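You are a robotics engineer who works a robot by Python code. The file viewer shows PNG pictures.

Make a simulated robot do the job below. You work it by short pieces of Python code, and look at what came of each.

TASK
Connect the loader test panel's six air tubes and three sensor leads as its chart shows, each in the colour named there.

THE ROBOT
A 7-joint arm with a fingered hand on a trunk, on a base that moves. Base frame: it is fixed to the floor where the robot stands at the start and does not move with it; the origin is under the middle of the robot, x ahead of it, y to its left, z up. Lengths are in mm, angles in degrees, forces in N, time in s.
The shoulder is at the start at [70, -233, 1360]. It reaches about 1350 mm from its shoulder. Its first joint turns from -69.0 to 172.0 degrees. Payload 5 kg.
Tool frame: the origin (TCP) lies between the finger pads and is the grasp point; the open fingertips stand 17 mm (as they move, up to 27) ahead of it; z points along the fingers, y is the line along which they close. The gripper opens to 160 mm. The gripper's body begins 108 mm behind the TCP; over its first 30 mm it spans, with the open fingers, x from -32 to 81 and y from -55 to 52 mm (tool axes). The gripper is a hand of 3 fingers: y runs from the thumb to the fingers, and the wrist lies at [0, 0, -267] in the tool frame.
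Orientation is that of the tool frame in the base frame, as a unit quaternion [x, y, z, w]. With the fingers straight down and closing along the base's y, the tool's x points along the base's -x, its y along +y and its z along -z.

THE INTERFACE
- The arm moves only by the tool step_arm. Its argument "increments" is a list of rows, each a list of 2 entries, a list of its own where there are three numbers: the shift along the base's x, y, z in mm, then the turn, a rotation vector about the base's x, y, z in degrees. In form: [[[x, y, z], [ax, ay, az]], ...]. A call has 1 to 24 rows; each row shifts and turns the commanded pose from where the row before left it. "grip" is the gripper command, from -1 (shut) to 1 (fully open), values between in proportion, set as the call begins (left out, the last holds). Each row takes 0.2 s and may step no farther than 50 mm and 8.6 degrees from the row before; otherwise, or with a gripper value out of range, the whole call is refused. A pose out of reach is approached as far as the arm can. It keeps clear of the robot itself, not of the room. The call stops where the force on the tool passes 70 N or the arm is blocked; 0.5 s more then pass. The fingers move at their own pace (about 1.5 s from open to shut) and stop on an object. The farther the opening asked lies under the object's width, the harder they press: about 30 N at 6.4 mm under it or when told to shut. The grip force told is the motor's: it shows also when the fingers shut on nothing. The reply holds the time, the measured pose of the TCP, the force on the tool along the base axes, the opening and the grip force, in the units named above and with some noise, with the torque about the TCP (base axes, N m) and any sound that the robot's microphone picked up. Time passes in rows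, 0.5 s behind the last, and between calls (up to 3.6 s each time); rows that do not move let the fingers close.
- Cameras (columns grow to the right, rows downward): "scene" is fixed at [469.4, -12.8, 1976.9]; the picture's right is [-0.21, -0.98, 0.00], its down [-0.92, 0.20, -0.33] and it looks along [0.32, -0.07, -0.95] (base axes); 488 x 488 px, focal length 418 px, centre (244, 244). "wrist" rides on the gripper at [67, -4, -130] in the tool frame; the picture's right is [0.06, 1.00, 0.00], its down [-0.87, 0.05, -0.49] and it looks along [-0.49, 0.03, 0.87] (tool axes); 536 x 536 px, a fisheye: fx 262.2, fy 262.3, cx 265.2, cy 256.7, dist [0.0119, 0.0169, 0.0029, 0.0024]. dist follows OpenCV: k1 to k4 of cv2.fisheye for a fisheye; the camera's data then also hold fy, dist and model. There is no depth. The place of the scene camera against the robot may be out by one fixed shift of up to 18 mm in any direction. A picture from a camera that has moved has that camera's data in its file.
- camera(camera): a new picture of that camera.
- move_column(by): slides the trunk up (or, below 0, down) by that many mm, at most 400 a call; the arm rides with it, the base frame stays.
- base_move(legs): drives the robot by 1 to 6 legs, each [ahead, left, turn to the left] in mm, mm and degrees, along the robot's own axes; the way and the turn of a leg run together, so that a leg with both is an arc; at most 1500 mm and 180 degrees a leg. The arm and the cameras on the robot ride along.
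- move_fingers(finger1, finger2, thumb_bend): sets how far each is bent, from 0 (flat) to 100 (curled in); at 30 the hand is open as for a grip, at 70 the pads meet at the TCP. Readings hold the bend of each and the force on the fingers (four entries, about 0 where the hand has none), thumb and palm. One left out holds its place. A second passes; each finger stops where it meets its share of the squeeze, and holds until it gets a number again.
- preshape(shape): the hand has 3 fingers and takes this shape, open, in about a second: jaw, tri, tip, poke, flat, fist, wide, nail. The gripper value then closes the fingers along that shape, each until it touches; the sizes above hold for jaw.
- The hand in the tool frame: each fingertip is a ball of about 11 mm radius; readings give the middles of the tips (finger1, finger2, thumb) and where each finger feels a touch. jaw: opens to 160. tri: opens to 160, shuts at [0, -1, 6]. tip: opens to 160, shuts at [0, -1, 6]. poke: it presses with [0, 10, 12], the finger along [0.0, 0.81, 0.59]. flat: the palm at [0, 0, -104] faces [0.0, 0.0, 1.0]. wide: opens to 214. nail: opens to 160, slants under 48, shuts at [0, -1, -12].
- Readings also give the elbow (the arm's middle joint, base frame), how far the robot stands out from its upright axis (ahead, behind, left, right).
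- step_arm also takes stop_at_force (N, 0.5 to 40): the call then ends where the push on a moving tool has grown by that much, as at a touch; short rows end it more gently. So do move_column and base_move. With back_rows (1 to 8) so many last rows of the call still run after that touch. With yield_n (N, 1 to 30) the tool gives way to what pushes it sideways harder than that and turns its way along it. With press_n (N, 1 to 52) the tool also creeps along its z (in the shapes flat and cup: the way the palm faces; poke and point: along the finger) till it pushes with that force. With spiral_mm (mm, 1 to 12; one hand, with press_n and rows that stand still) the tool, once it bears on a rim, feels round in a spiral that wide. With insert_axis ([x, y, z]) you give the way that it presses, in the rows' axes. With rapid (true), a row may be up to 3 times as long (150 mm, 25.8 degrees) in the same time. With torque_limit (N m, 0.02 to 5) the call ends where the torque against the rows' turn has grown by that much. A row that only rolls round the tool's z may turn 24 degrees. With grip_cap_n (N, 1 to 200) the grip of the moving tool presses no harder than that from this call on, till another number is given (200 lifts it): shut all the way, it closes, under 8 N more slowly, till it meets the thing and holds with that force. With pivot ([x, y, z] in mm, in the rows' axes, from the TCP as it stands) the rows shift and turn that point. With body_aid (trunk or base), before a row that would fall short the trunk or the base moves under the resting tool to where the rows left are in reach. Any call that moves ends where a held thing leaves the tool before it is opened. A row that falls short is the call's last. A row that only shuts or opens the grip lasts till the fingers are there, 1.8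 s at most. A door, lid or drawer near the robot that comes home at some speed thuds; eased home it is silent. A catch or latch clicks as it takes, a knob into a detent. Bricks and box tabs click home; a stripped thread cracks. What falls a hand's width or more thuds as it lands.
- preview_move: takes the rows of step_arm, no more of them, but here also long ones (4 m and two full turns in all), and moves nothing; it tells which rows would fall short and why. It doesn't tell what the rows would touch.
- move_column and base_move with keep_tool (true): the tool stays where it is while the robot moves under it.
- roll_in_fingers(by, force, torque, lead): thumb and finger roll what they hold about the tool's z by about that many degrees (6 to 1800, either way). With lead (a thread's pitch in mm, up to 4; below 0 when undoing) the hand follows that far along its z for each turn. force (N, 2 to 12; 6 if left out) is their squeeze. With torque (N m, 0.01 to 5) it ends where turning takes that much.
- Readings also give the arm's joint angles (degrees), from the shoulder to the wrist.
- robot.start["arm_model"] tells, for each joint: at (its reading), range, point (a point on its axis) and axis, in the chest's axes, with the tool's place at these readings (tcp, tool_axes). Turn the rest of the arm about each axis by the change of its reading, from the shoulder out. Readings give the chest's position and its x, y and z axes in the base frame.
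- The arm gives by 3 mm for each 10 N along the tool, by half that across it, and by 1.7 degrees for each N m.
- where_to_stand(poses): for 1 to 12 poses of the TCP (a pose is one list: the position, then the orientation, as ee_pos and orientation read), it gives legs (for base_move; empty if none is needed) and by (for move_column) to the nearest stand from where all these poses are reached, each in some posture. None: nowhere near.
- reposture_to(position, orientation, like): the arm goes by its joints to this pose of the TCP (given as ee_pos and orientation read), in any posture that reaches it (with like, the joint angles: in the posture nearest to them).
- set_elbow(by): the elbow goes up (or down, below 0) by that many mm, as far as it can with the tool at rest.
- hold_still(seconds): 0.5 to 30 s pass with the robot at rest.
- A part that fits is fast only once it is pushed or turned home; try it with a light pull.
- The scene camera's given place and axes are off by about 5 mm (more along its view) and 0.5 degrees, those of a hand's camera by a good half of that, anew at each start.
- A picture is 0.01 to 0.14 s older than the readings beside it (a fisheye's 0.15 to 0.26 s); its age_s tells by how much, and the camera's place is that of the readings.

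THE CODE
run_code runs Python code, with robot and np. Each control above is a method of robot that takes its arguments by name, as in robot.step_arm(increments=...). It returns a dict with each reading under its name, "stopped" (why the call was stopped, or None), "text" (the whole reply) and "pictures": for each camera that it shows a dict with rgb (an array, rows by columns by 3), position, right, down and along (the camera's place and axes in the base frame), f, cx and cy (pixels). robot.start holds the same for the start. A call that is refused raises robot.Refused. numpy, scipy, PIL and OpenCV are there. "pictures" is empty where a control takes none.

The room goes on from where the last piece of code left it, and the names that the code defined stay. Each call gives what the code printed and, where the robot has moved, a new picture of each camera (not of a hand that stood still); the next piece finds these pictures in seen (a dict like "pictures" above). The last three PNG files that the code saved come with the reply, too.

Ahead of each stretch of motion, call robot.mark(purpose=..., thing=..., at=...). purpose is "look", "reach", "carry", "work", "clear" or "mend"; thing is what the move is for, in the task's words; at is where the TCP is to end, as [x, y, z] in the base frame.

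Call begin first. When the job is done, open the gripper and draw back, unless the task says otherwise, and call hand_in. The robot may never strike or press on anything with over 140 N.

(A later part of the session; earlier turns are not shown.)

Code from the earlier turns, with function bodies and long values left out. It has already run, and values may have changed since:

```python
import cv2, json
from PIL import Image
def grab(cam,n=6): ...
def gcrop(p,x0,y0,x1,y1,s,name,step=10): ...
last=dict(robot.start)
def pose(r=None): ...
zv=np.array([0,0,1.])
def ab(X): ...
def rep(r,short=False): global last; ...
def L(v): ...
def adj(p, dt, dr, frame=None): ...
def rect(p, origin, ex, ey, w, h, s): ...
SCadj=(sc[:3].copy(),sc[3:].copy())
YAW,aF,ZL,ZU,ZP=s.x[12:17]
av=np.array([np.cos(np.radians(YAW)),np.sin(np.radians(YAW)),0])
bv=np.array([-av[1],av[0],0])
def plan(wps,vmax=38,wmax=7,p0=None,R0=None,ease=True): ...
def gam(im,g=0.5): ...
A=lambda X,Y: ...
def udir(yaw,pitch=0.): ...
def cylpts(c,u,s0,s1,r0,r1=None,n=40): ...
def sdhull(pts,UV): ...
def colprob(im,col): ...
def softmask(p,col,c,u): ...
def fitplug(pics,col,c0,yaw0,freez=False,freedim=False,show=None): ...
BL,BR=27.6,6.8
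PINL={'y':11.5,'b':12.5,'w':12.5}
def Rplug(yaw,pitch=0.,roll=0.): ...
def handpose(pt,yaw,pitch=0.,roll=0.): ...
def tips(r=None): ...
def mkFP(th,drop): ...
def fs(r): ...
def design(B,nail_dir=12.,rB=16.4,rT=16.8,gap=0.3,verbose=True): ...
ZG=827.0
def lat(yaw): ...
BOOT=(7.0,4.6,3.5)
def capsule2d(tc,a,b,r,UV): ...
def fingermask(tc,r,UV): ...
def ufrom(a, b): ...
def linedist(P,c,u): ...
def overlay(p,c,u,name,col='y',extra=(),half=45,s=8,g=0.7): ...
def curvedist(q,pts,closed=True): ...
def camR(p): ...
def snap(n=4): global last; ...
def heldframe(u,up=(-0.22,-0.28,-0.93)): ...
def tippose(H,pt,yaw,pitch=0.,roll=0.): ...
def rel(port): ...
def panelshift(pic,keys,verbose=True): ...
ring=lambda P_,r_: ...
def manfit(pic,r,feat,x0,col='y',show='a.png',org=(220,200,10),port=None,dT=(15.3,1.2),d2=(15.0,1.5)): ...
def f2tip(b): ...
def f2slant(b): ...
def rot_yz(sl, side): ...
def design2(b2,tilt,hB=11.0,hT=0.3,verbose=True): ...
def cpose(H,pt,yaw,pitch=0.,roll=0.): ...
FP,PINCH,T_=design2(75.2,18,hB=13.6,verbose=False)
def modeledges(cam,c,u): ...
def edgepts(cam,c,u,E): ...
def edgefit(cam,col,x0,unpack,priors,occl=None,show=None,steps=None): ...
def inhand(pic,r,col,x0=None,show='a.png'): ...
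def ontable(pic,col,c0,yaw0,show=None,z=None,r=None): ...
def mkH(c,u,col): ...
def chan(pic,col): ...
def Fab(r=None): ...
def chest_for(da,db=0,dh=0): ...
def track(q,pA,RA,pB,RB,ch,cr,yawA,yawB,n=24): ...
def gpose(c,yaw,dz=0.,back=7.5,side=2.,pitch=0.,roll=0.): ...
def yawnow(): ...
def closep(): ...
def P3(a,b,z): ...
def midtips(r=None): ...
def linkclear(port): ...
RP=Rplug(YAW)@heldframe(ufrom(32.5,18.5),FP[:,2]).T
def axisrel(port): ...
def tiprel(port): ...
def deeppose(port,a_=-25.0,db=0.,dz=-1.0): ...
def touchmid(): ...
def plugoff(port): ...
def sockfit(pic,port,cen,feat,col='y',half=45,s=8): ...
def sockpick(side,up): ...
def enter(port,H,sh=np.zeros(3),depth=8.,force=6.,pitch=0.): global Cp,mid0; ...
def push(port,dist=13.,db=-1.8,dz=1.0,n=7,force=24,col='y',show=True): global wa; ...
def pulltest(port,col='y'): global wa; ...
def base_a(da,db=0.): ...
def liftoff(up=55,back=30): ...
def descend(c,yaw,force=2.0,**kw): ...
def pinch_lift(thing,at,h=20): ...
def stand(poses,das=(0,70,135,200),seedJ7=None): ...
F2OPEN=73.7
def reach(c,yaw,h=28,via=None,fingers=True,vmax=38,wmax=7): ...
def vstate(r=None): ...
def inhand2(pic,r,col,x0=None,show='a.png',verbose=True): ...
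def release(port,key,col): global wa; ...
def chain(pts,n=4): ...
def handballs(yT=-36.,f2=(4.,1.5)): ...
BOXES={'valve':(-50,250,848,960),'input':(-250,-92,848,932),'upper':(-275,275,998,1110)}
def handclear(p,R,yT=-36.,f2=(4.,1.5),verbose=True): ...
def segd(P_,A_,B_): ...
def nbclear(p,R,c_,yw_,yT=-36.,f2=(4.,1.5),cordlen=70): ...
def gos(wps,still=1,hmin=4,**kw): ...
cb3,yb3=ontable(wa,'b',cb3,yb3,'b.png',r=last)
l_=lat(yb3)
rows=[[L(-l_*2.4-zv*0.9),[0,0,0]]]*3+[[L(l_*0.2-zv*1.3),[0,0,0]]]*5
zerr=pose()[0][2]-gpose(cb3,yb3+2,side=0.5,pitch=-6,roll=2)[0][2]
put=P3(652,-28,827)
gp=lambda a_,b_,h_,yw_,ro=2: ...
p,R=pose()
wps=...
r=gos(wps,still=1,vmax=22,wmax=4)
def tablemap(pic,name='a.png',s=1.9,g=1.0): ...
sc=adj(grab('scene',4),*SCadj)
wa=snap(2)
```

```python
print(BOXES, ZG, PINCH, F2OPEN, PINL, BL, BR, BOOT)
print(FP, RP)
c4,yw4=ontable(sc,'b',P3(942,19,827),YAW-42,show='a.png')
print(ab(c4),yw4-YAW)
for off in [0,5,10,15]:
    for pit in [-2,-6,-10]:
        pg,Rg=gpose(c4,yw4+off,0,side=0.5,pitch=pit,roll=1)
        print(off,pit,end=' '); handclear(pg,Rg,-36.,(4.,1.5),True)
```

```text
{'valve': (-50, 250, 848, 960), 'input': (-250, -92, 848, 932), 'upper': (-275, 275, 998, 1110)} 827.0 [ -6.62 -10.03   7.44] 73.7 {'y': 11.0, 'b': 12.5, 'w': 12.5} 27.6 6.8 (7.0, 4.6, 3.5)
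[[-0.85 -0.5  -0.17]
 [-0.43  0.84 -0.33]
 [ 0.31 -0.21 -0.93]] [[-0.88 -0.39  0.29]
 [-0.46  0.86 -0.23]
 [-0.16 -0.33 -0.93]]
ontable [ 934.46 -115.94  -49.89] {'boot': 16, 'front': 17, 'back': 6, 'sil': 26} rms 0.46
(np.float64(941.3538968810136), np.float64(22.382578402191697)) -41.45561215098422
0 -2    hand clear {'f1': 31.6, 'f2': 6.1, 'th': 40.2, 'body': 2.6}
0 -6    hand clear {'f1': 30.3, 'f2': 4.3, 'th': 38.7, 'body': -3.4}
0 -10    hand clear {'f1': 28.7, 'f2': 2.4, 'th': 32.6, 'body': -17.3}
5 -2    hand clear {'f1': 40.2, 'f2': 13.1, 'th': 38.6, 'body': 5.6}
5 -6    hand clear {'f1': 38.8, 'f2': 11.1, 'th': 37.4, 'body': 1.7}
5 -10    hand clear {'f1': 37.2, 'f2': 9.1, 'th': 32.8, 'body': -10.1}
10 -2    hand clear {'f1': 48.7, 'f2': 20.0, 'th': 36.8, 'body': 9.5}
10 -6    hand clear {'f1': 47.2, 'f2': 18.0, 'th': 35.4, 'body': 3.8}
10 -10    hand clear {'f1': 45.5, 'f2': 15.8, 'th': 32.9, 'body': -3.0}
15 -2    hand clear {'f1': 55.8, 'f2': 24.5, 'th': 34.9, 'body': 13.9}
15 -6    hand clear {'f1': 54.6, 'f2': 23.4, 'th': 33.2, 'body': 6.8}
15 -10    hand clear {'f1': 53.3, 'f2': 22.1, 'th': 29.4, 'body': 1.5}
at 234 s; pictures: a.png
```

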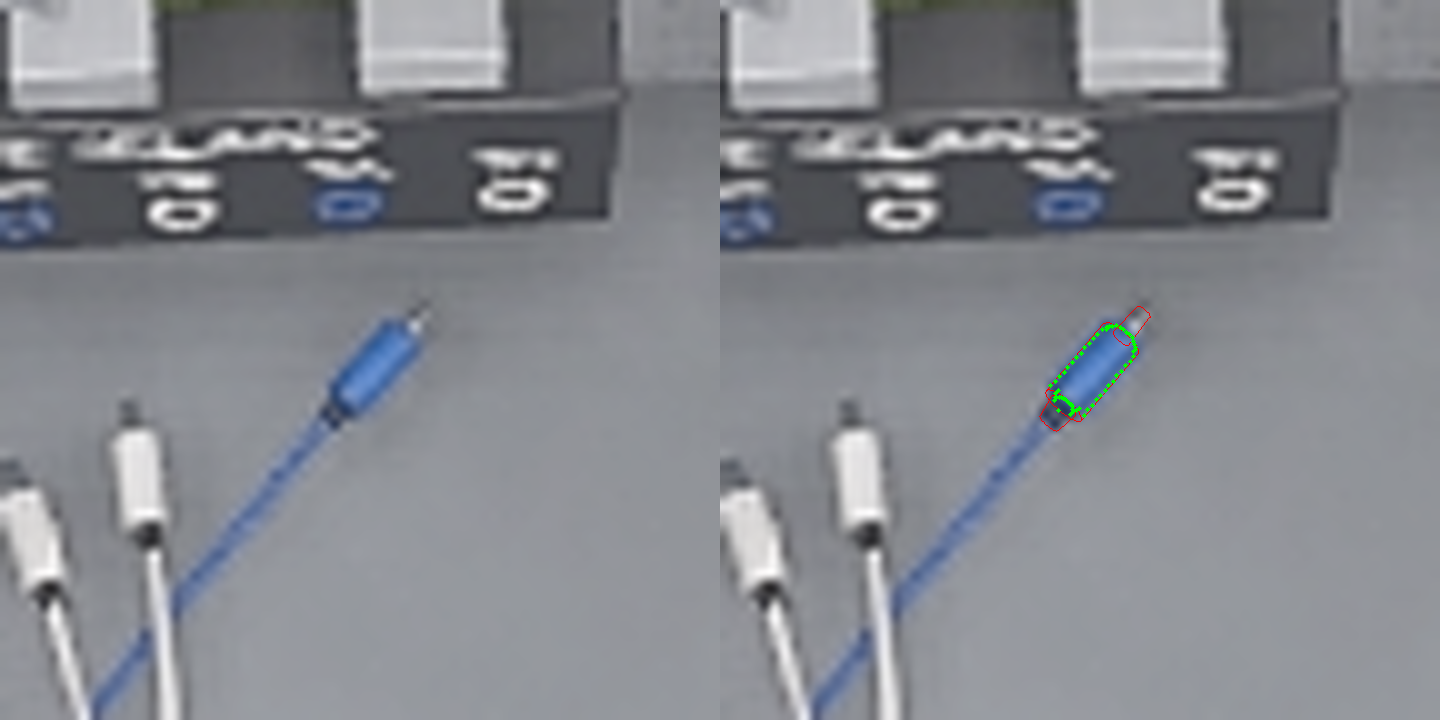

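```python
p,R=pose()
robot.mark(purpose='carry',thing='blue air tube end, set down on the free table',at=L(p-zv*7))
r=rep(robot.step_arm(increments=[[[0,0,-2.5],[0,0,0]]]*2+[[[0,0,-1.3],[0,0,0]]]*3,stop_at_force=1.5)); fs(r)
robot.mark(purpose='clear',thing='blue air tube end',at=L(pose()[0]+zv*40))
r=rep(robot.move_fingers(thumb_bend=58.5,finger2=F2OPEN)); fs(r)
wa=snap(2); Image.fromarray(wa['rgb'].astype(np.uint8)).resize((1072,1072),Image.BICUBIC).save('b.png')
sc=adj(grab('scene',4),*SCadj); tablemap(sc,'a.png')
```

```text
ee_pos [639.3, -102.9, 834.3] | contact_force [1.1, 0.5, 1.3] | moment [0.02, -0.01, -0.02] | opening 28.6 | grip_force 10.0 | joint angles [16.7, 5.8, -19.4, 89.7, -7.7, -109.5, -30.8] | elbow [162.6, -214.5, 1013.1] | STOP stopped in row 3: the force on the tool changed by as much as was asked; the commanded pose now lies on the row's line, as far along as the tool got
     ['touch: [-, [-8.7, -2.3, 10.1], [-3.3, -14.4, 9.4]]', "joints allow a turn about the tool's z of: [240.0, -170.0]", "stopped in row 3: the force on the tool changed by as much as was asked; the commanded pose now lies on the row's line, as far along as the tool got"]
   tips [[15.1, 16.1, -10.2], [-15.2, 3.1, 1.3], [-0.2, -21.8, 5.5]] [72.0, 74.0, 66.0] ff [0.0, 9.9, 0.0, 0.1, 9.9, 0.0] dist 29.4
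ee_pos [639.0, -103.1, 834.0] | contact_force [-0.8, -0.3, 0.8] | moment [0.04, 0.0, 0.0] | opening 42.8 | grip_force 0.6 | joint angles [16.7, 5.8, -19.4, 89.7, -7.7, -109.4, -30.8] | elbow [163.4, -212.4, 1011.7]  
     ['mean force: [0.58, 0.02, 1.12]']
   tips [[15.1, 16.1, -10.2], [-15.2, 4.1, 1.2], [0.2, -37.5, 5.9]] [72.0, 73.0, 57.0] ff [0.1, 0.1, 0.0, 0.1, 0.3, 0.0] dist 44.6
at 237 s; pictures: scene, wrist, b.png, a.png
```

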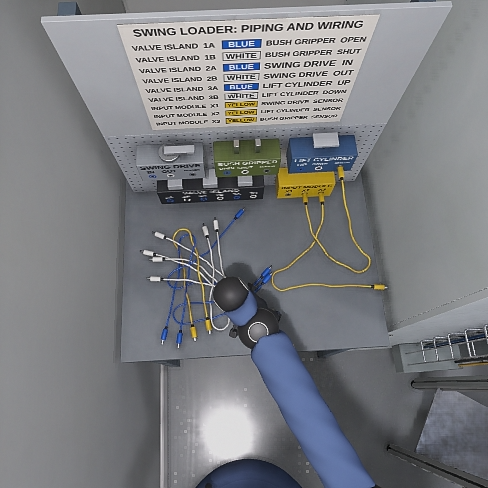

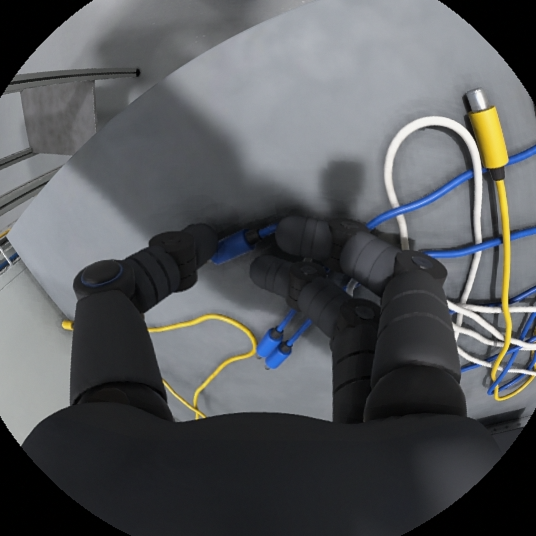

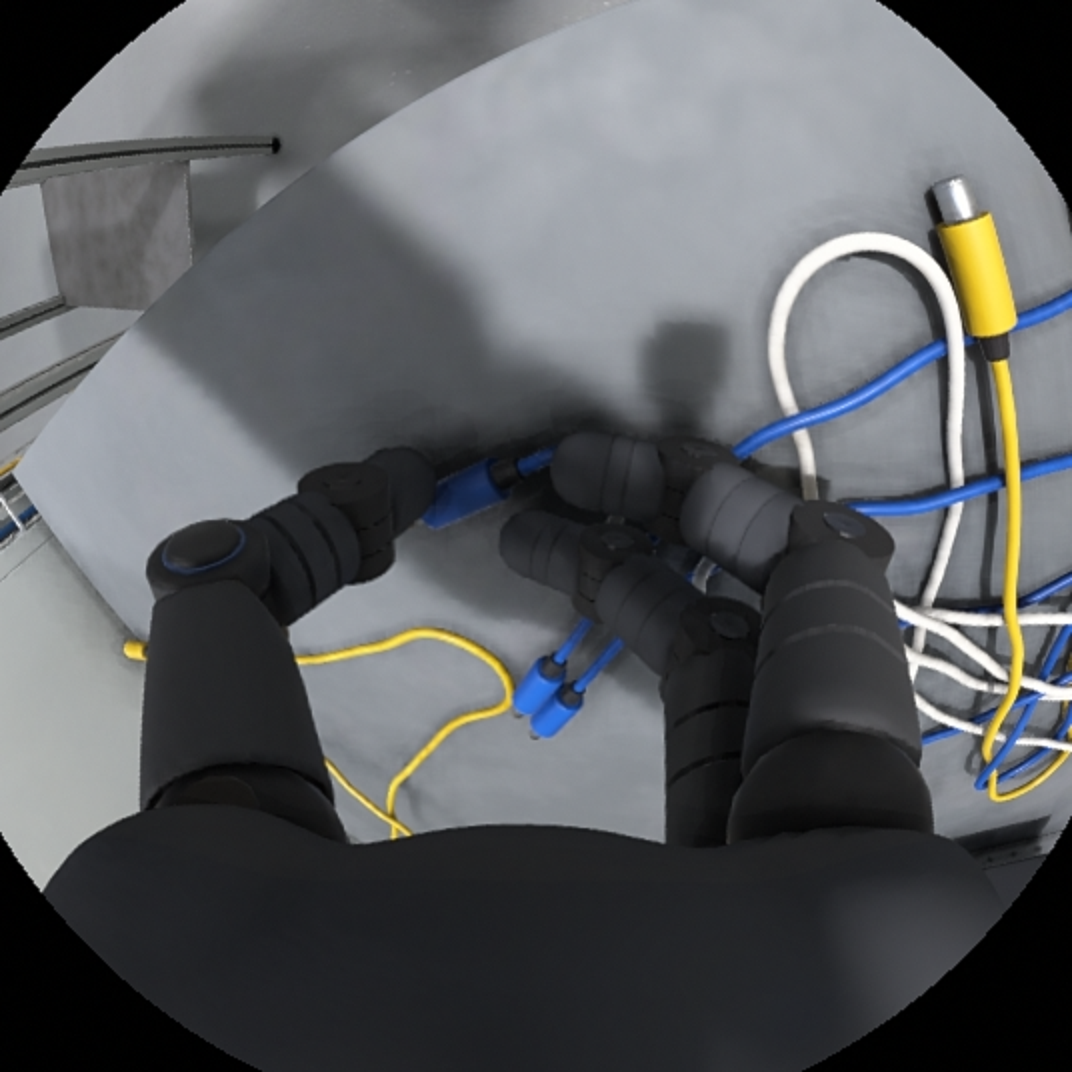

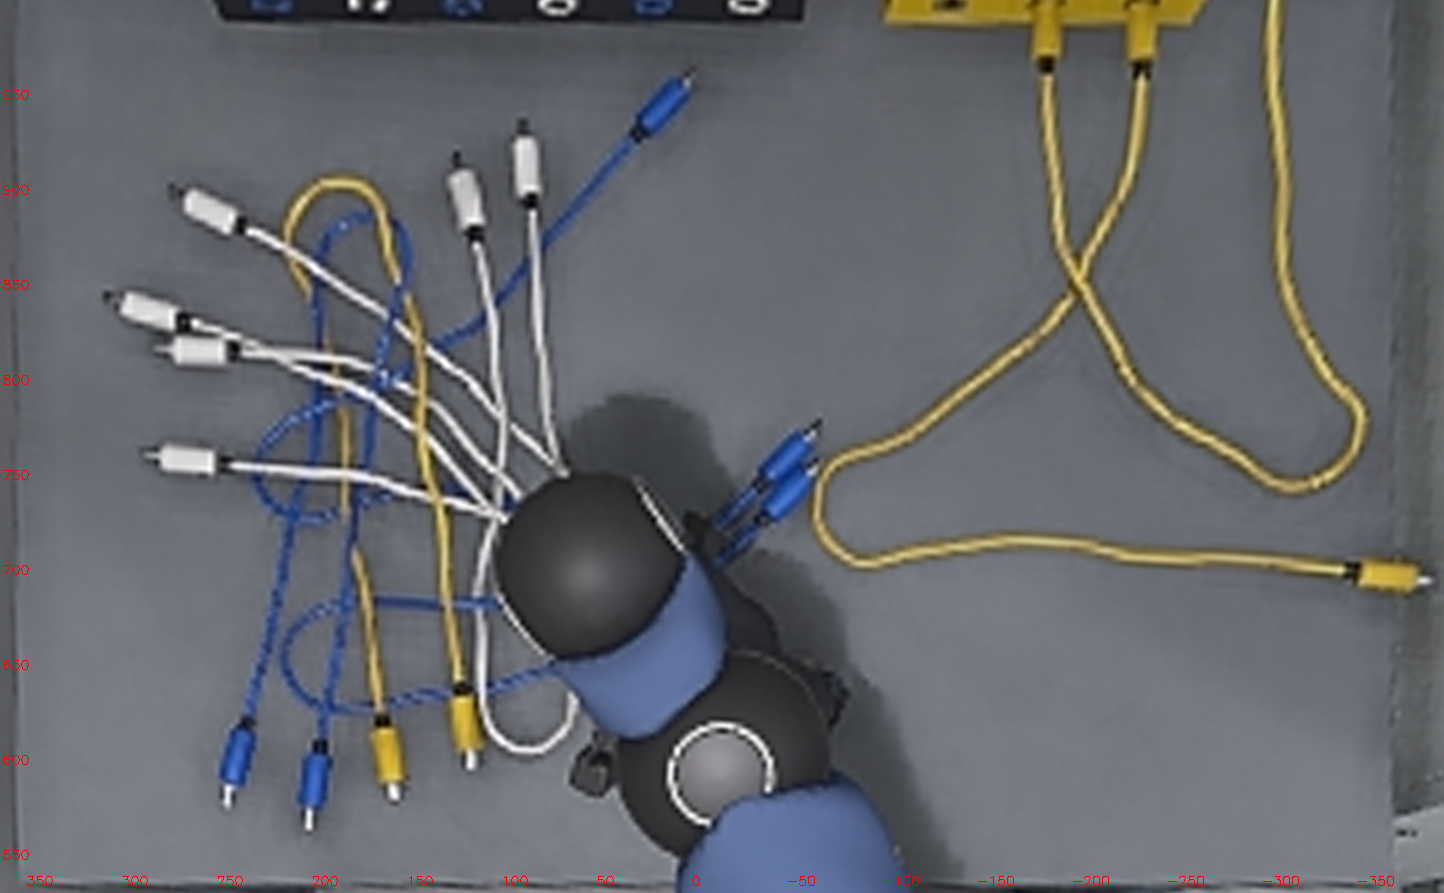

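```python
p,R=pose()
yg=yw4+10
pg,Rg=gpose(c4,yg,26,side=0.5,pitch=-2,roll=1)
print(handclear(pg,Rg,-36.,(4.,1.5),True))
robot.mark(purpose='reach',thing='blue air tube end for 3A',at=L(gpose(c4,yg,0,side=0.5,pitch=-2,roll=1)[0]))
pm,Rm=gpose(P3(800,0,827),-52,60,pitch=-3,roll=2)
r=gos([(p+zv*30,R),(pm,Rm),(pg,Rg)],still=1)
wa=snap(2); c4w,yw4w=ontable(wa,'b',c4,yw4,'b.png',r=last); print(ab(c4w),yw4w-YAW)
sc=adj(grab('scene',4),*SCadj); tablemap(sc,'a.png'); tablemap(wa,'c.png')
```

```text
hand clear {'f1': 48.7, 'f2': 19.9, 'th': 36.2, 'body': 4.0}
4.0
sim end q [ 49.   1. -27.  40. -16. -86. -46.] min margin 2 min clear 23 rows 11
   hand clear start 257 min 4 end 4
ee_pos [922.9, -99.7, 856.4] | contact_force [-0.2, -0.5, -0.1] | moment [-0.04, -0.04, -0.01] | opening 41.8 | grip_force 0.0 | joint angles [48.0, 1.8, -27.0, 42.2, -17.2, -86.8, -44.5] | elbow [406.2, -166.2, 1188.7]  
     ["joints allow a turn about the tool's z of: [300.0, -180.0]"]
ontable [ 935.51 -113.49  -50.25] {'boot': 14, 'front': 17, 'back': 0, 'sil': 25} rms 0.30
(np.float64(942.0338673441005), np.float64(24.958368448461087)) -41.81160900650764
at 239 s; pictures: scene, wrist, b.png, a.png, c.png
```

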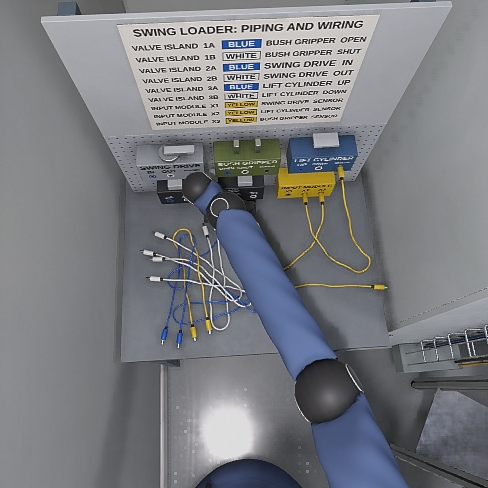

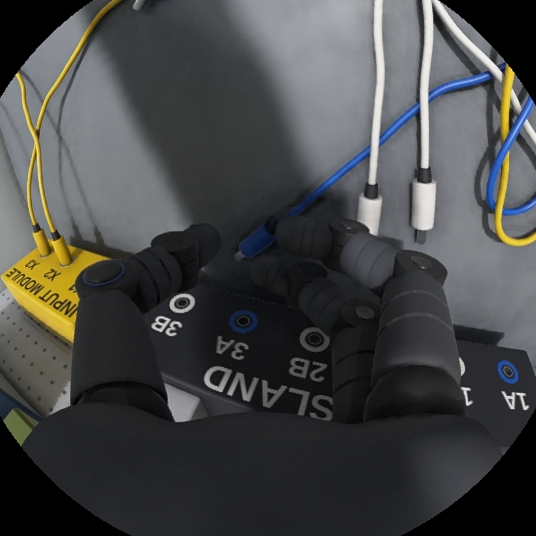

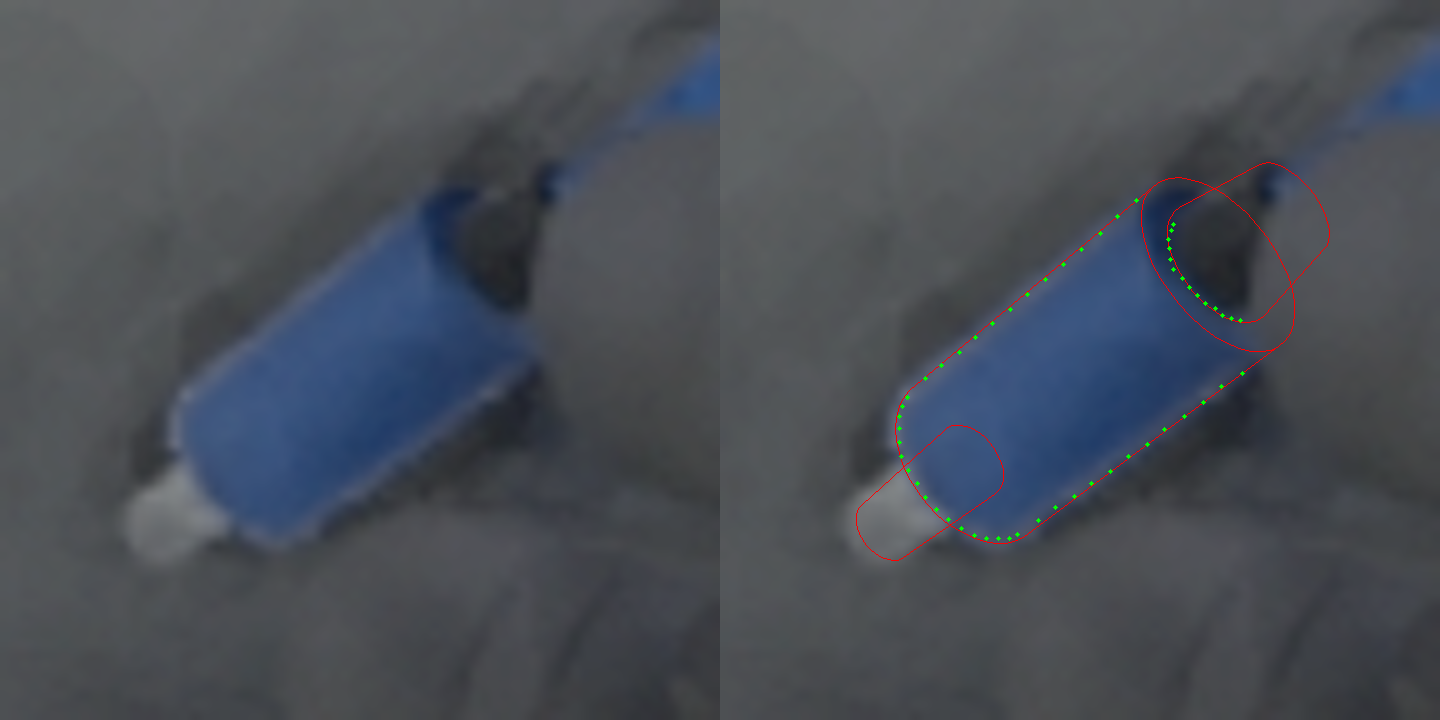

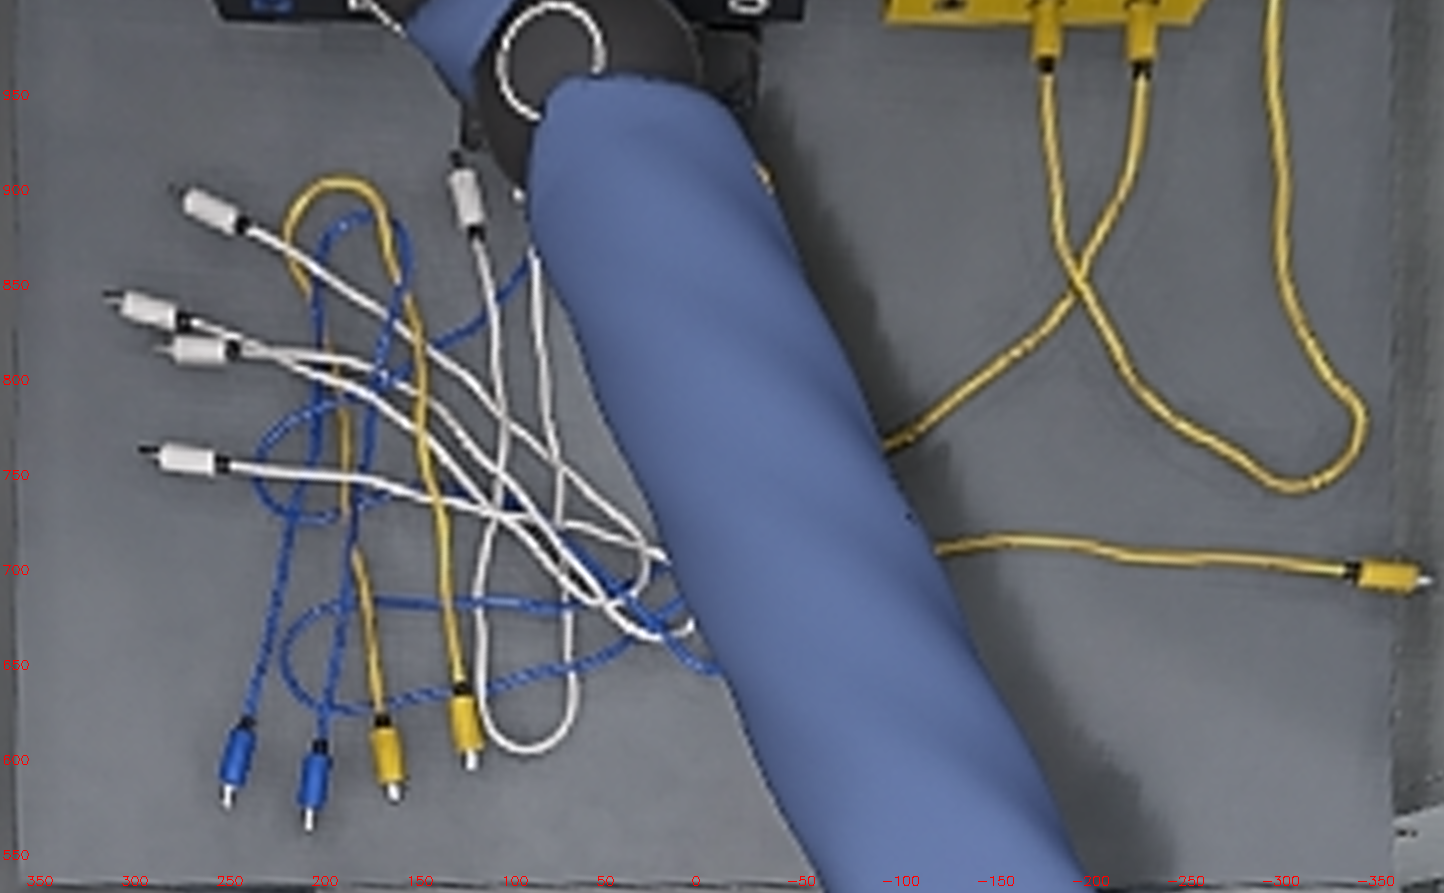

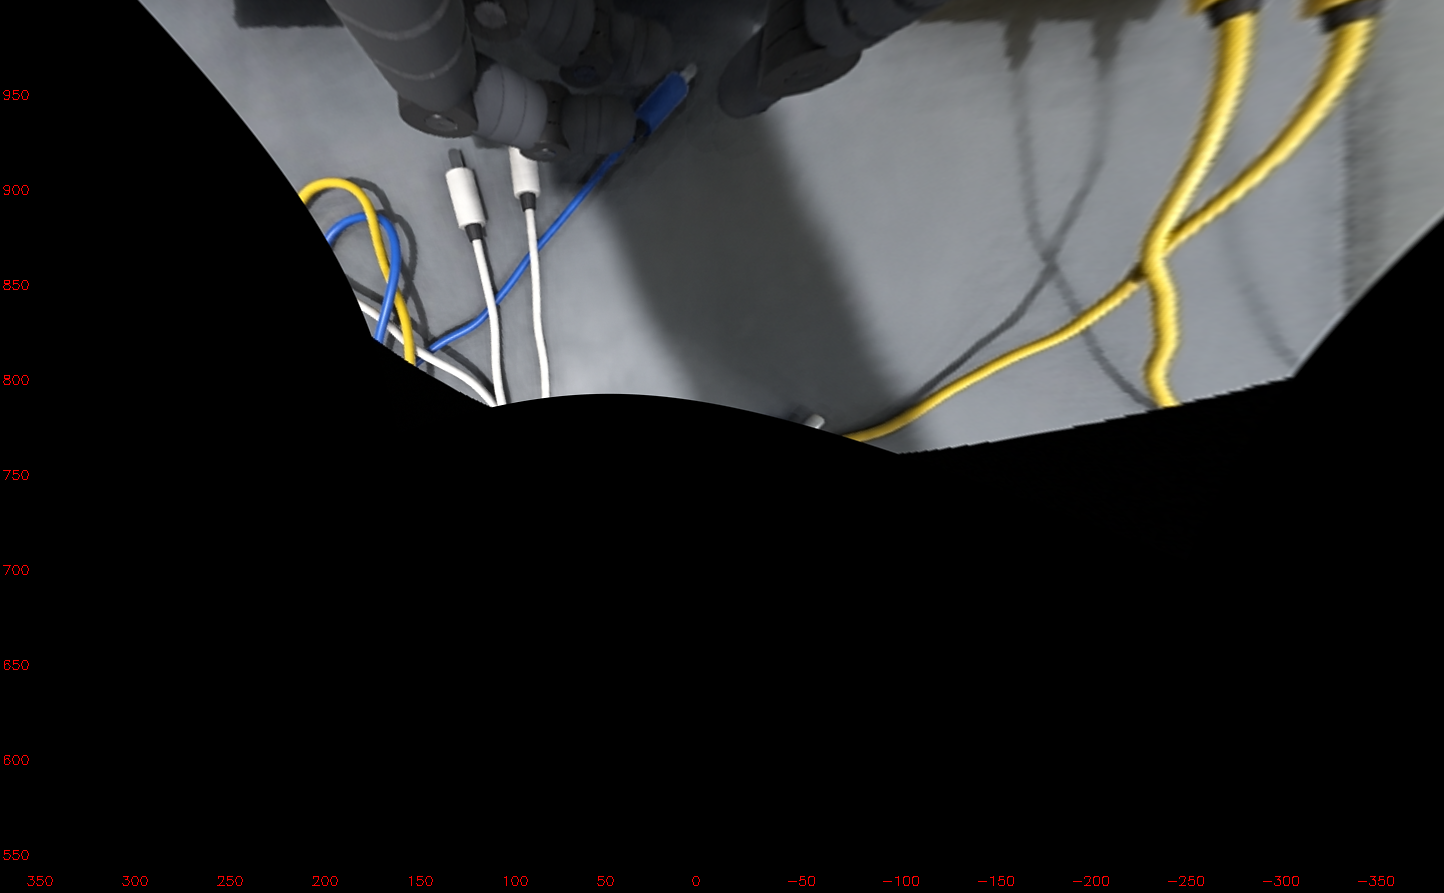

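```python
yg=yw4w+10
pg,Rg=gpose(c4w,yg,0,side=0.5,pitch=-2,roll=1)
print(handclear(pg,Rg,-36.,(4.,1.5),True), nbclear(pg,Rg,c4w,yw4w), nbclear(pg,Rg,P3(912,92,827),YAW+5))
r=descend(c4w,yg,side=0.5,pitch=-2,roll=1)
wa=snap(2); c_,y_=ontable(wa,'b',c4w,yw4w,'b.png',r=last); print(ab(c_),y_-YAW)
```

```text
hand clear {'f1': 47.4, 'f2': 18.8, 'th': 36.2, 'body': 8.6}
8.6 {'f1': (18.8, -2.8, 1.3), 'f2': (-1.0, 3.9, -0.8), 'th': (7.6, 17.0, 4.9)} {'f1': (-11.6, 2.4, 1.3), 'f2': (10.5, 33.3, -0.8), 'th': (69.7, 77.2, 4.9)}
sim end q [ 49.   1. -28.  37. -16. -83. -45.] min margin 24 min clear 22 rows 5
ee_pos [925.8, -97.7, 838.2] | contact_force [0.0, -1.0, 0.4] | moment [-0.04, -0.03, 0.0] | opening 41.4 | grip_force 0.0 | joint angles [49.0, 1.1, -28.5, 38.3, -16.3, -84.0, -44.5] | elbow [412.3, -163.2, 1195.1] | STOP stopped in row 6: the force on the tool changed by as much as was asked; the commanded pose now lies on the row's line, as far along as the tool got
     ["joints allow a turn about the tool's z of: [290.0, -170.0]", "stopped in row 6: the force on the tool changed by as much as was asked; the commanded pose now lies on the row's line, as far along as the tool got"]
   tips [[15.1, 16.1, -10.2], [-14.8, 3.8, 1.0], [0.2, -36.1, 5.2]] [72.0, 73.0, 58.0] ff [0.0, 0.0, 0.0, 0.1, 0.1, 0.0] dist 42.8
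   z err 8.2
ontable [ 935.73 -115.02  -50.83] {'boot': 17, 'front': 17, 'back': 1, 'sil': 26} rms 0.19
(np.float64(942.4835227091114), np.float64(23.47722802101164)) -42.39657837598647
at 241 s; pictures: scene, wrist, b.png
```

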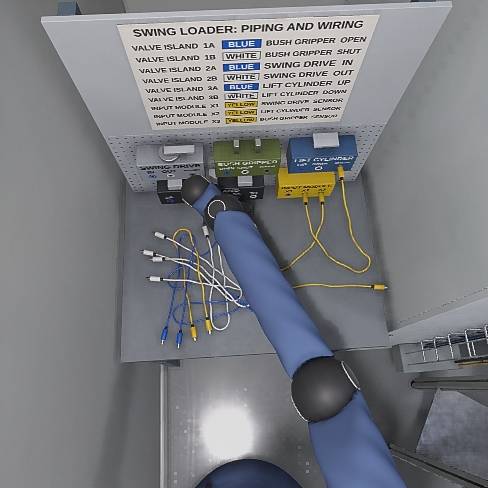

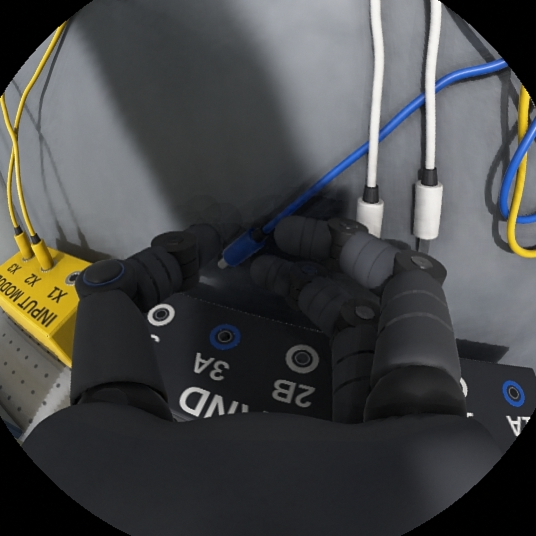

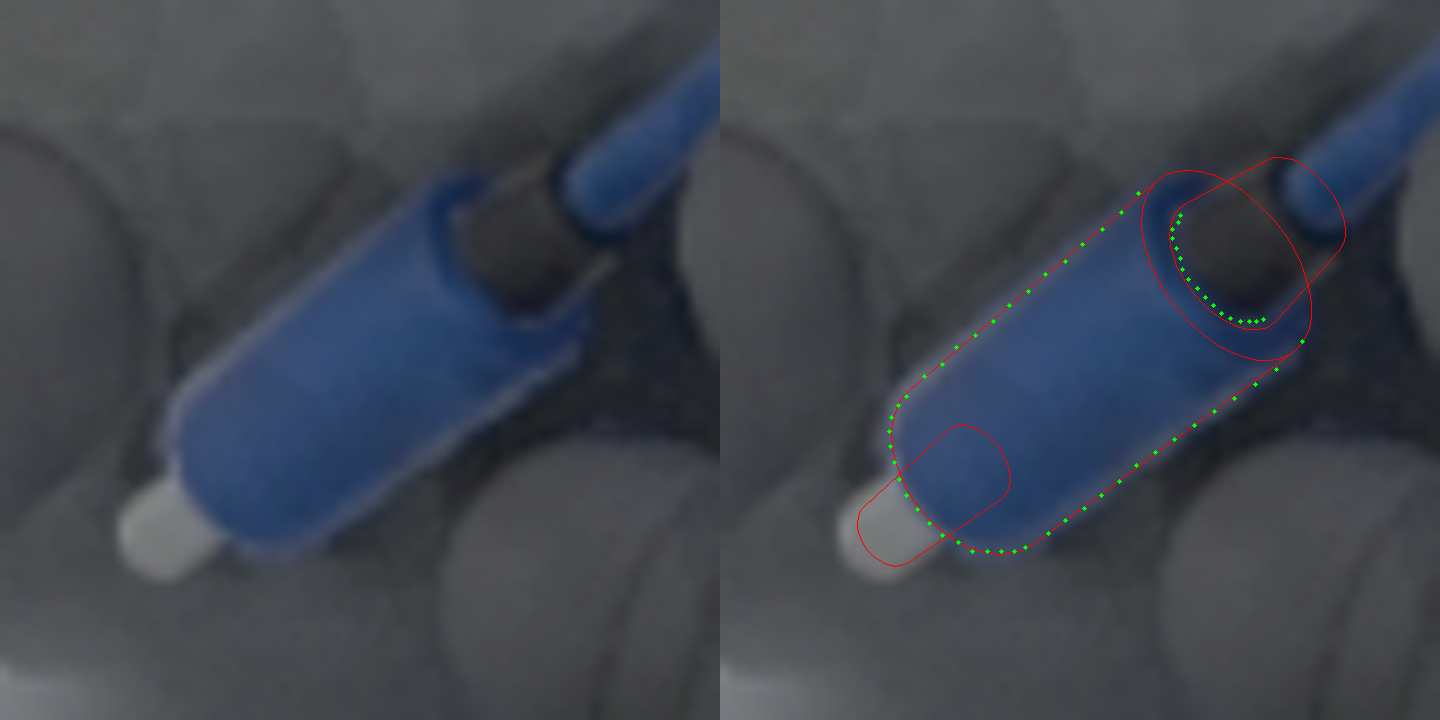

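```python
cw1,yww1=ontable(wa,'w',P3(912,92,827),YAW+3,'a.png',r=last); print(ab(cw1),yww1-YAW)
p,R=pose(); print('now',nbclear(p,R,cw1,yww1))
for off in [0,4,10,16,22]:
    for pit in [2,-2,-6]:
        for rl in [-4,1,6,11]:
            pg,Rg=gpose(c_,y_+off,0,side=0.5,pitch=pit,roll=rl)
            n_=nbclear(pg,Rg,cw1,yww1); o_=nbclear(pg,Rg,c_,y_)
            print(off,pit,rl,'box',handclear(pg,Rg,-36.,(4.,1.5),False),'w1',n_['f1'][0],n_['f2'][0],'own',o_['f1'][1:],o_['f2'][::2],o_['th'][::2])
```

```text
ontable [913.71 -38.08  -0.68] {'boot': 17, 'front': 0, 'back': 6, 'sil': 16} rms 0.29
(np.float64(909.4178905095561), np.float64(96.35422601270872)) 7.755901027945276
now {'f1': (-0.5, 12.0, 11.2), 'f2': (21.8, 42.5, 9.3), 'th': (76.7, 84.0, 15.1)}
0 2 -4 box -4.8 w1 -10.9 19.4 own (2.4, -5.6) (0.6, -2.0) (7.7, 7.7)
0 2 1 box 5.1 w1 -9.5 20.8 own (2.4, -2.2) (0.5, -0.8) (7.7, 5.3)
0 2 6 box 7.5 w1 -7.5 22.6 own (2.4, 1.2) (0.5, -0.1) (7.7, 2.2)
0 2 11 box 9.9 w1 -5.5 24.6 own (2.5, 2.4) (0.5, 0.6) (7.7, -0.8)
0 -2 -4 box -6.8 w1 -9.0 21.2 own (3.1, -2.1) (0.6, -2.0) (7.6, 7.4)
0 -2 1 box 1.7 w1 -7.1 23.0 own (3.3, 1.3) (0.6, -0.8) (7.6, 4.9)
0 -2 6 box 5.5 w1 -4.9 25.1 own (3.5, 3.7) (0.6, -0.1) (7.6, 1.9)
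0 -2 11 box 7.7 w1 -2.4 27.4 own (3.7, 4.8) (0.5, 0.6) (7.6, -1.1)
0 -6 -4 box -19.9 w1 -6.9 23.1 own (4.1, 1.3) (0.6, -1.9) (7.4, 7.0)
0 -6 1 box -6.1 w1 -4.6 25.2 own (4.5, 4.6) (0.6, -0.8) (7.4, 4.6)
0 -6 6 box 3.5 w1 -1.9 27.6 own (4.9, 6.0) (0.6, -0.1) (7.5, 1.6)
0 -6 11 box 5.3 w1 0.9 29.8 own (5.2, 7.2) (0.6, 0.6) (7.5, -1.4)
4 2 -4 box -1.2 w1 -15.8 15.4 own (-0.5, -5.6) (-0.1, -2.0) (7.9, 7.7)
4 2 1 box 8.5 w1 -12.9 17.2 own (-0.4, -2.2) (-0.1, -0.8) (7.8, 5.3)
4 2 6 box 12.9 w1 -9.4 19.3 own (-0.2, 1.2) (-0.1, -0.1) (7.8, 2.2)
4 2 11 box 15.2 w1 -5.9 21.8 own (-0.1, 2.4) (-0.1, 0.6) (7.8, -0.8)
4 -2 -4 box -4.9 w1 -12.8 17.3 own (0.4, -2.1) (-0.1, -2.0) (7.7, 7.4)
4 -2 1 box 3.7 w1 -9.2 19.4 own (0.7, 1.3) (-0.1, -0.8) (7.7, 4.9)
4 -2 6 box 10.8 w1 -5.8 21.9 own (1.1, 3.7) (-0.0, -0.1) (7.7, 1.9)
4 -2 11 box 12.8 w1 -2.9 24.6 own (1.5, 4.8) (-0.0, 0.6) (7.7, -1.1)
4 -6 -4 box -12.2 w1 -9.2 19.2 own (1.6, 1.3) (-0.1, -1.9) (7.4, 7.0)
4 -6 1 box 0.5 w1 -5.7 21.7 own (2.2, 4.6) (-0.0, -0.8) (7.5, 4.6)
4 -6 6 box 5.2 w1 -2.8 24.5 own (2.7, 6.0) (-0.0, -0.1) (7.5, 1.6)
4 -6 11 box 7.8 w1 0.3 27.3 own (3.2, 7.2) (-0.0, 0.6) (7.6, -1.4)
10 2 -4 box 5.7 w1 -17.2 9.5 own (-4.8, -5.6) (-1.0, -2.0) (7.9, 7.7)
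10 2 1 box 14.4 w1 -13.3 12.2 own (-4.4, -2.2) (-1.0, -0.8) (7.8, 5.3)
10 2 6 box 20.0 w1 -9.4 15.1 own (-3.9, 1.2) (-1.0, -0.1) (7.7, 2.2)
10 2 11 box 20.6 w1 -5.4 18.3 own (-3.4, 2.4) (-1.0, 0.6) (7.7, -0.8)
10 -2 -4 box -0.8 w1 -13.6 11.8 own (-3.4, -2.1) (-1.0, -2.0) (7.6, 7.4)
10 -2 1 box 7.8 w1 -9.6 14.6 own (-2.8, 1.3) (-1.0, -0.8) (7.6, 4.9)
10 -2 6 box 14.7 w1 -5.6 17.7 own (-2.1, 3.7) (-1.0, -0.1) (7.6, 1.9)
10 -2 11 box 18.8 w1 -1.9 21.0 own (-1.4, 4.8) (-0.9, 0.6) (7.6, -1.1)
10 -6 -4 box -4.7 w1 -9.9 13.8 own (-1.7, 1.3) (-1.0, -1.9) (7.3, 7.0)
10 -6 1 box 2.7 w1 -5.9 16.9 own (-0.9, 4.6) (-1.0, -0.8) (7.3, 4.6)
10 -6 6 box 7.8 w1 -2.0 20.3 own (-0.1, 6.0) (-0.9, -0.1) (7.4, 1.6)
10 -6 11 box 10.5 w1 1.1 23.8 own (0.7, 7.2) (-0.9, 0.6) (7.4, -1.4)
16 2 -4 box 13.4 w1 -15.6 4.2 own (-8.4, -5.6) (-1.9, -2.0) (7.6, 7.7)
16 2 1 box 20.6 w1 -12.4 8.1 own (-7.4, -2.2) (-1.9, -0.8) (7.5, 5.3)
16 2 6 box 24.5 w1 -8.6 11.9 own (-6.3, 1.2) (-1.9, -0.1) (7.4, 2.2)
16 2 11 box 24.6 w1 -4.7 15.7 own (-5.3, 2.4) (-1.8, 0.6) (7.4, -0.8)
16 -2 -4 box 5.5 w1 -12.7 6.7 own (-6.2, -2.1) (-1.9, -2.0) (7.3, 7.4)
16 -2 1 box 13.0 w1 -8.9 10.6 own (-5.1, 1.3) (-1.9, -0.8) (7.2, 4.9)
16 -2 6 box 19.0 w1 -4.9 14.4 own (-4.0, 3.7) (-1.9, -0.1) (7.2, 1.9)
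16 -2 11 box 22.5 w1 -0.9 18.4 own (-2.9, 4.8) (-1.8, 0.6) (7.2, -1.1)
16 -6 -4 box -1.4 w1 -9.2 9.2 own (-3.9, 1.3) (-1.9, -1.9) (6.9, 7.0)
16 -6 1 box 6.1 w1 -5.3 13.0 own (-2.7, 4.6) (-1.9, -0.8) (6.9, 4.6)
16 -6 6 box 11.0 w1 -1.2 16.9 own (-1.6, 6.0) (-1.8, -0.1) (7.0, 1.6)
16 -6 11 box 13.4 w1 2.6 21.0 own (-0.5, 7.2) (-1.8, 0.6) (7.0, -1.4)
22 2 -4 box 21.3 w1 -14.6 0.5 own (-9.3, -5.6) (-2.8, -2.0) (7.2, 7.7)
22 2 1 box 27.1 w1 -10.3 5.4 own (-7.8, -2.2) (-2.8, -0.8) (7.0, 5.3)
22 2 6 box 27.7 w1 -6.7 10.0 own (-6.2, 1.2) (-2.7, -0.1) (6.9, 2.2)
22 2 11 box 27.4 w1 -2.9 14.5 own (-4.5, 2.4) (-2.6, 0.6) (6.8, -0.8)
22 -2 -4 box 12.7 w1 -11.0 3.0 own (-6.8, -2.1) (-2.8, -2.0) (6.7, 7.4)
22 -2 1 box 18.7 w1 -7.3 7.9 own (-5.2, 1.3) (-2.8, -0.8) (6.6, 4.9)
22 -2 6 box 23.6 w1 -3.5 12.3 own (-3.6, 3.7) (-2.7, -0.1) (6.6, 1.9)
22 -2 11 box 26.2 w1 0.5 16.9 own (-2.3, 4.8) (-2.6, 0.6) (6.6, -1.1)
22 -6 -4 box 4.4 w1 -7.7 5.6 own (-4.3, 1.3) (-2.8, -1.9) (6.3, 7.0)
22 -6 1 box 10.6 w1 -4.0 10.1 own (-2.7, 4.6) (-2.8, -0.8) (6.3, 4.6)
22 -6 6 box 14.8 w1 -0.1 14.6 own (-1.4, 6.0) (-2.7, -0.1) (6.3, 1.6)
22 -6 11 box 16.6 w1 4.0 19.2 own (-0.2, 7.2) (-2.6, 0.6) (6.4, -1.4)
at 241 s; pictures: a.png
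```

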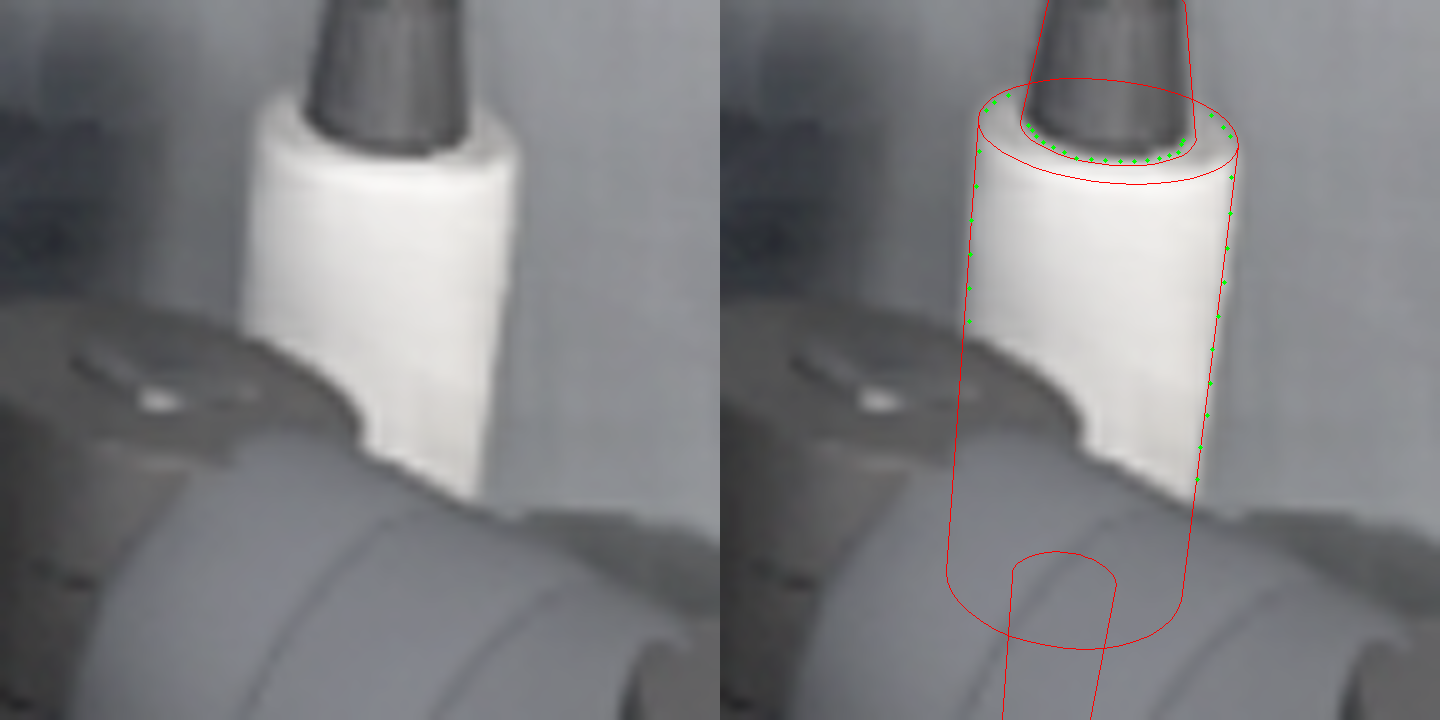

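```python
for off,pit,rl in [(8,-4,4),(8,-6,5),(4,-6,5),(4,-4,4),(2,-4,4)]:
    for d in [0,4,8,12,16]:
        cc=c_-lat(y_+off)*d
        pg,Rg=gpose(cc,y_+off,0,side=0.5,pitch=pit,roll=rl)
        n_=nbclear(pg,Rg,cw1,yww1)
        print(off,pit,rl,d,'box',handclear(pg,Rg,-36.,(4.,1.5),False),'w1',n_['f1'])
```

```text
8 -4 4 0 box 8.6 w1 (-5.4, 10.2, 4.4)
8 -4 4 4 box 10.1 w1 (-4.7, 8.9, 4.4)
8 -4 4 8 box 11.6 w1 (-3.4, 7.8, 4.4)
8 -4 4 12 box 13.3 w1 (-1.8, 7.4, 4.4)
8 -4 4 16 box 15.0 w1 (-0.9, 7.1, 4.4)
8 -6 5 0 box 6.7 w1 (-3.0, 11.7, 5.8)
8 -6 5 4 box 8.0 w1 (-2.0, 10.9, 5.8)
8 -6 5 8 box 9.4 w1 (-0.8, 9.9, 5.8)
8 -6 5 12 box 11.0 w1 (0.7, 9.6, 5.8)
8 -6 5 16 box 12.6 w1 (2.1, 9.8, 5.8)
4 -6 5 0 box 5.3 w1 (-3.4, 15.1, 5.8)
4 -6 5 4 box 6.4 w1 (-2.3, 13.8, 5.8)
4 -6 5 8 box 7.8 w1 (-1.4, 12.9, 5.8)
4 -6 5 12 box 9.3 w1 (-0.1, 11.7, 5.8)
4 -6 5 16 box 11.0 w1 (1.5, 11.2, 5.8)
4 -4 4 0 box 6.6 w1 (-5.5, 13.8, 4.4)
4 -4 4 4 box 8.0 w1 (-5.0, 12.5, 4.4)
4 -4 4 8 box 9.5 w1 (-4.0, 11.0, 4.4)
4 -4 4 12 box 11.2 w1 (-2.6, 9.7, 4.4)
4 -4 4 16 box 13.0 w1 (-1.3, 9.0, 4.4)
2 -4 4 0 box 5.8 w1 (-5.2, 15.8, 4.4)
2 -4 4 4 box 7.1 w1 (-4.8, 14.1, 4.4)
2 -4 4 8 box 8.6 w1 (-4.2, 12.8, 4.4)
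2 -4 4 12 box 10.3 w1 (-3.0, 11.2, 4.4)
2 -4 4 16 box 12.1 w1 (-1.5, 10.1, 4.4)
at 241 s; pictures: none, as the robot has not moved
```

```python
yg=y_+8
kw=dict(side=0.5,pitch=-6,roll=6)
w1_=gpose(c_,yg,4.5,**kw); w2_=gpose(c_-lat(yg)*13,yg,2.5,**kw)
rows,X,Q=plan([w1_,w2_],vmax=4,wmax=2.5,ease=False)
print([nbclear(x,q.as_matrix(),cw1,yww1)['f1'][0] for x,q in zip(X,Q)],[handclear(x,q.as_matrix(),-36.,(4.,1.5),False) for x,q in zip(X,Q)])
rows+=[[[0,0,-1.2],[0,0,0]]]*4
r=rep(robot.step_arm(increments=rows,stop_at_force=2.5)); fs(r)
pg,Rg=gpose(c_-lat(yg)*13,yg,0,**kw); print('err',pose()[0]-pg)
wa=snap(2); c2,y2_=ontable(wa,'b',c_-lat(yg)*12,y_,'b.png',r=last); print(ab(c2),y2_-YAW, nbclear(*pose(),c2,y2_))
```

```text
[-0.5, -0.3, 0.2, 1.0, 1.3, 1.9, 2.5, 4.0] [5.8, 4.9, 4.2, 3.6, 4.2, 5.8, 7.9, 10.3]
ee_pos [915.2, -107.4, 833.1] | contact_force [-0.2, -1.9, 2.4] | moment [0.01, 0.0, -0.01] | opening 41.5 | grip_force 1.1 | joint angles [45.8, 1.8, -20.5, 42.6, -18.1, -84.3, -43.9] | elbow [396.6, -173.3, 1174.4] | STOP stopped in row 11: the force on the tool changed by as much as was asked; the commanded pose now lies on the row's line, as far along as the tool got
     ['touch: [-, [-9.2, 0.6, 13.4], -]', "joints allow a turn about the tool's z of: [300.0, -180.0]", "stopped in row 11: the force on the tool changed by as much as was asked; the commanded pose now lies on the row's line, as far along as the tool got"]
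   tips [[15.1, 16.1, -10.2], [-14.8, 3.8, 1.0], [0.2, -36.1, 5.2]] [72.0, 73.0, 58.0] ff [0.0, 2.2, 0.0, 0.1, 0.0, 0.1] dist 42.8
err [-2.   -0.96  1.73]
ontable [ 921.65 -124.88  -56.64] {'boot': 17, 'front': 14, 'back': 0, 'sil': 21} rms 0.14
(np.float64(929.9953427959091), np.float64(11.65783119615189)) -48.207085161281356 {'f1': (17.5, 0.3, 6.4), 'f2': (1.2, 6.4, 0.3), 'th': (4.5, 16.9, 2.0)}
at 244 s; pictures: scene, wrist, b.png
```

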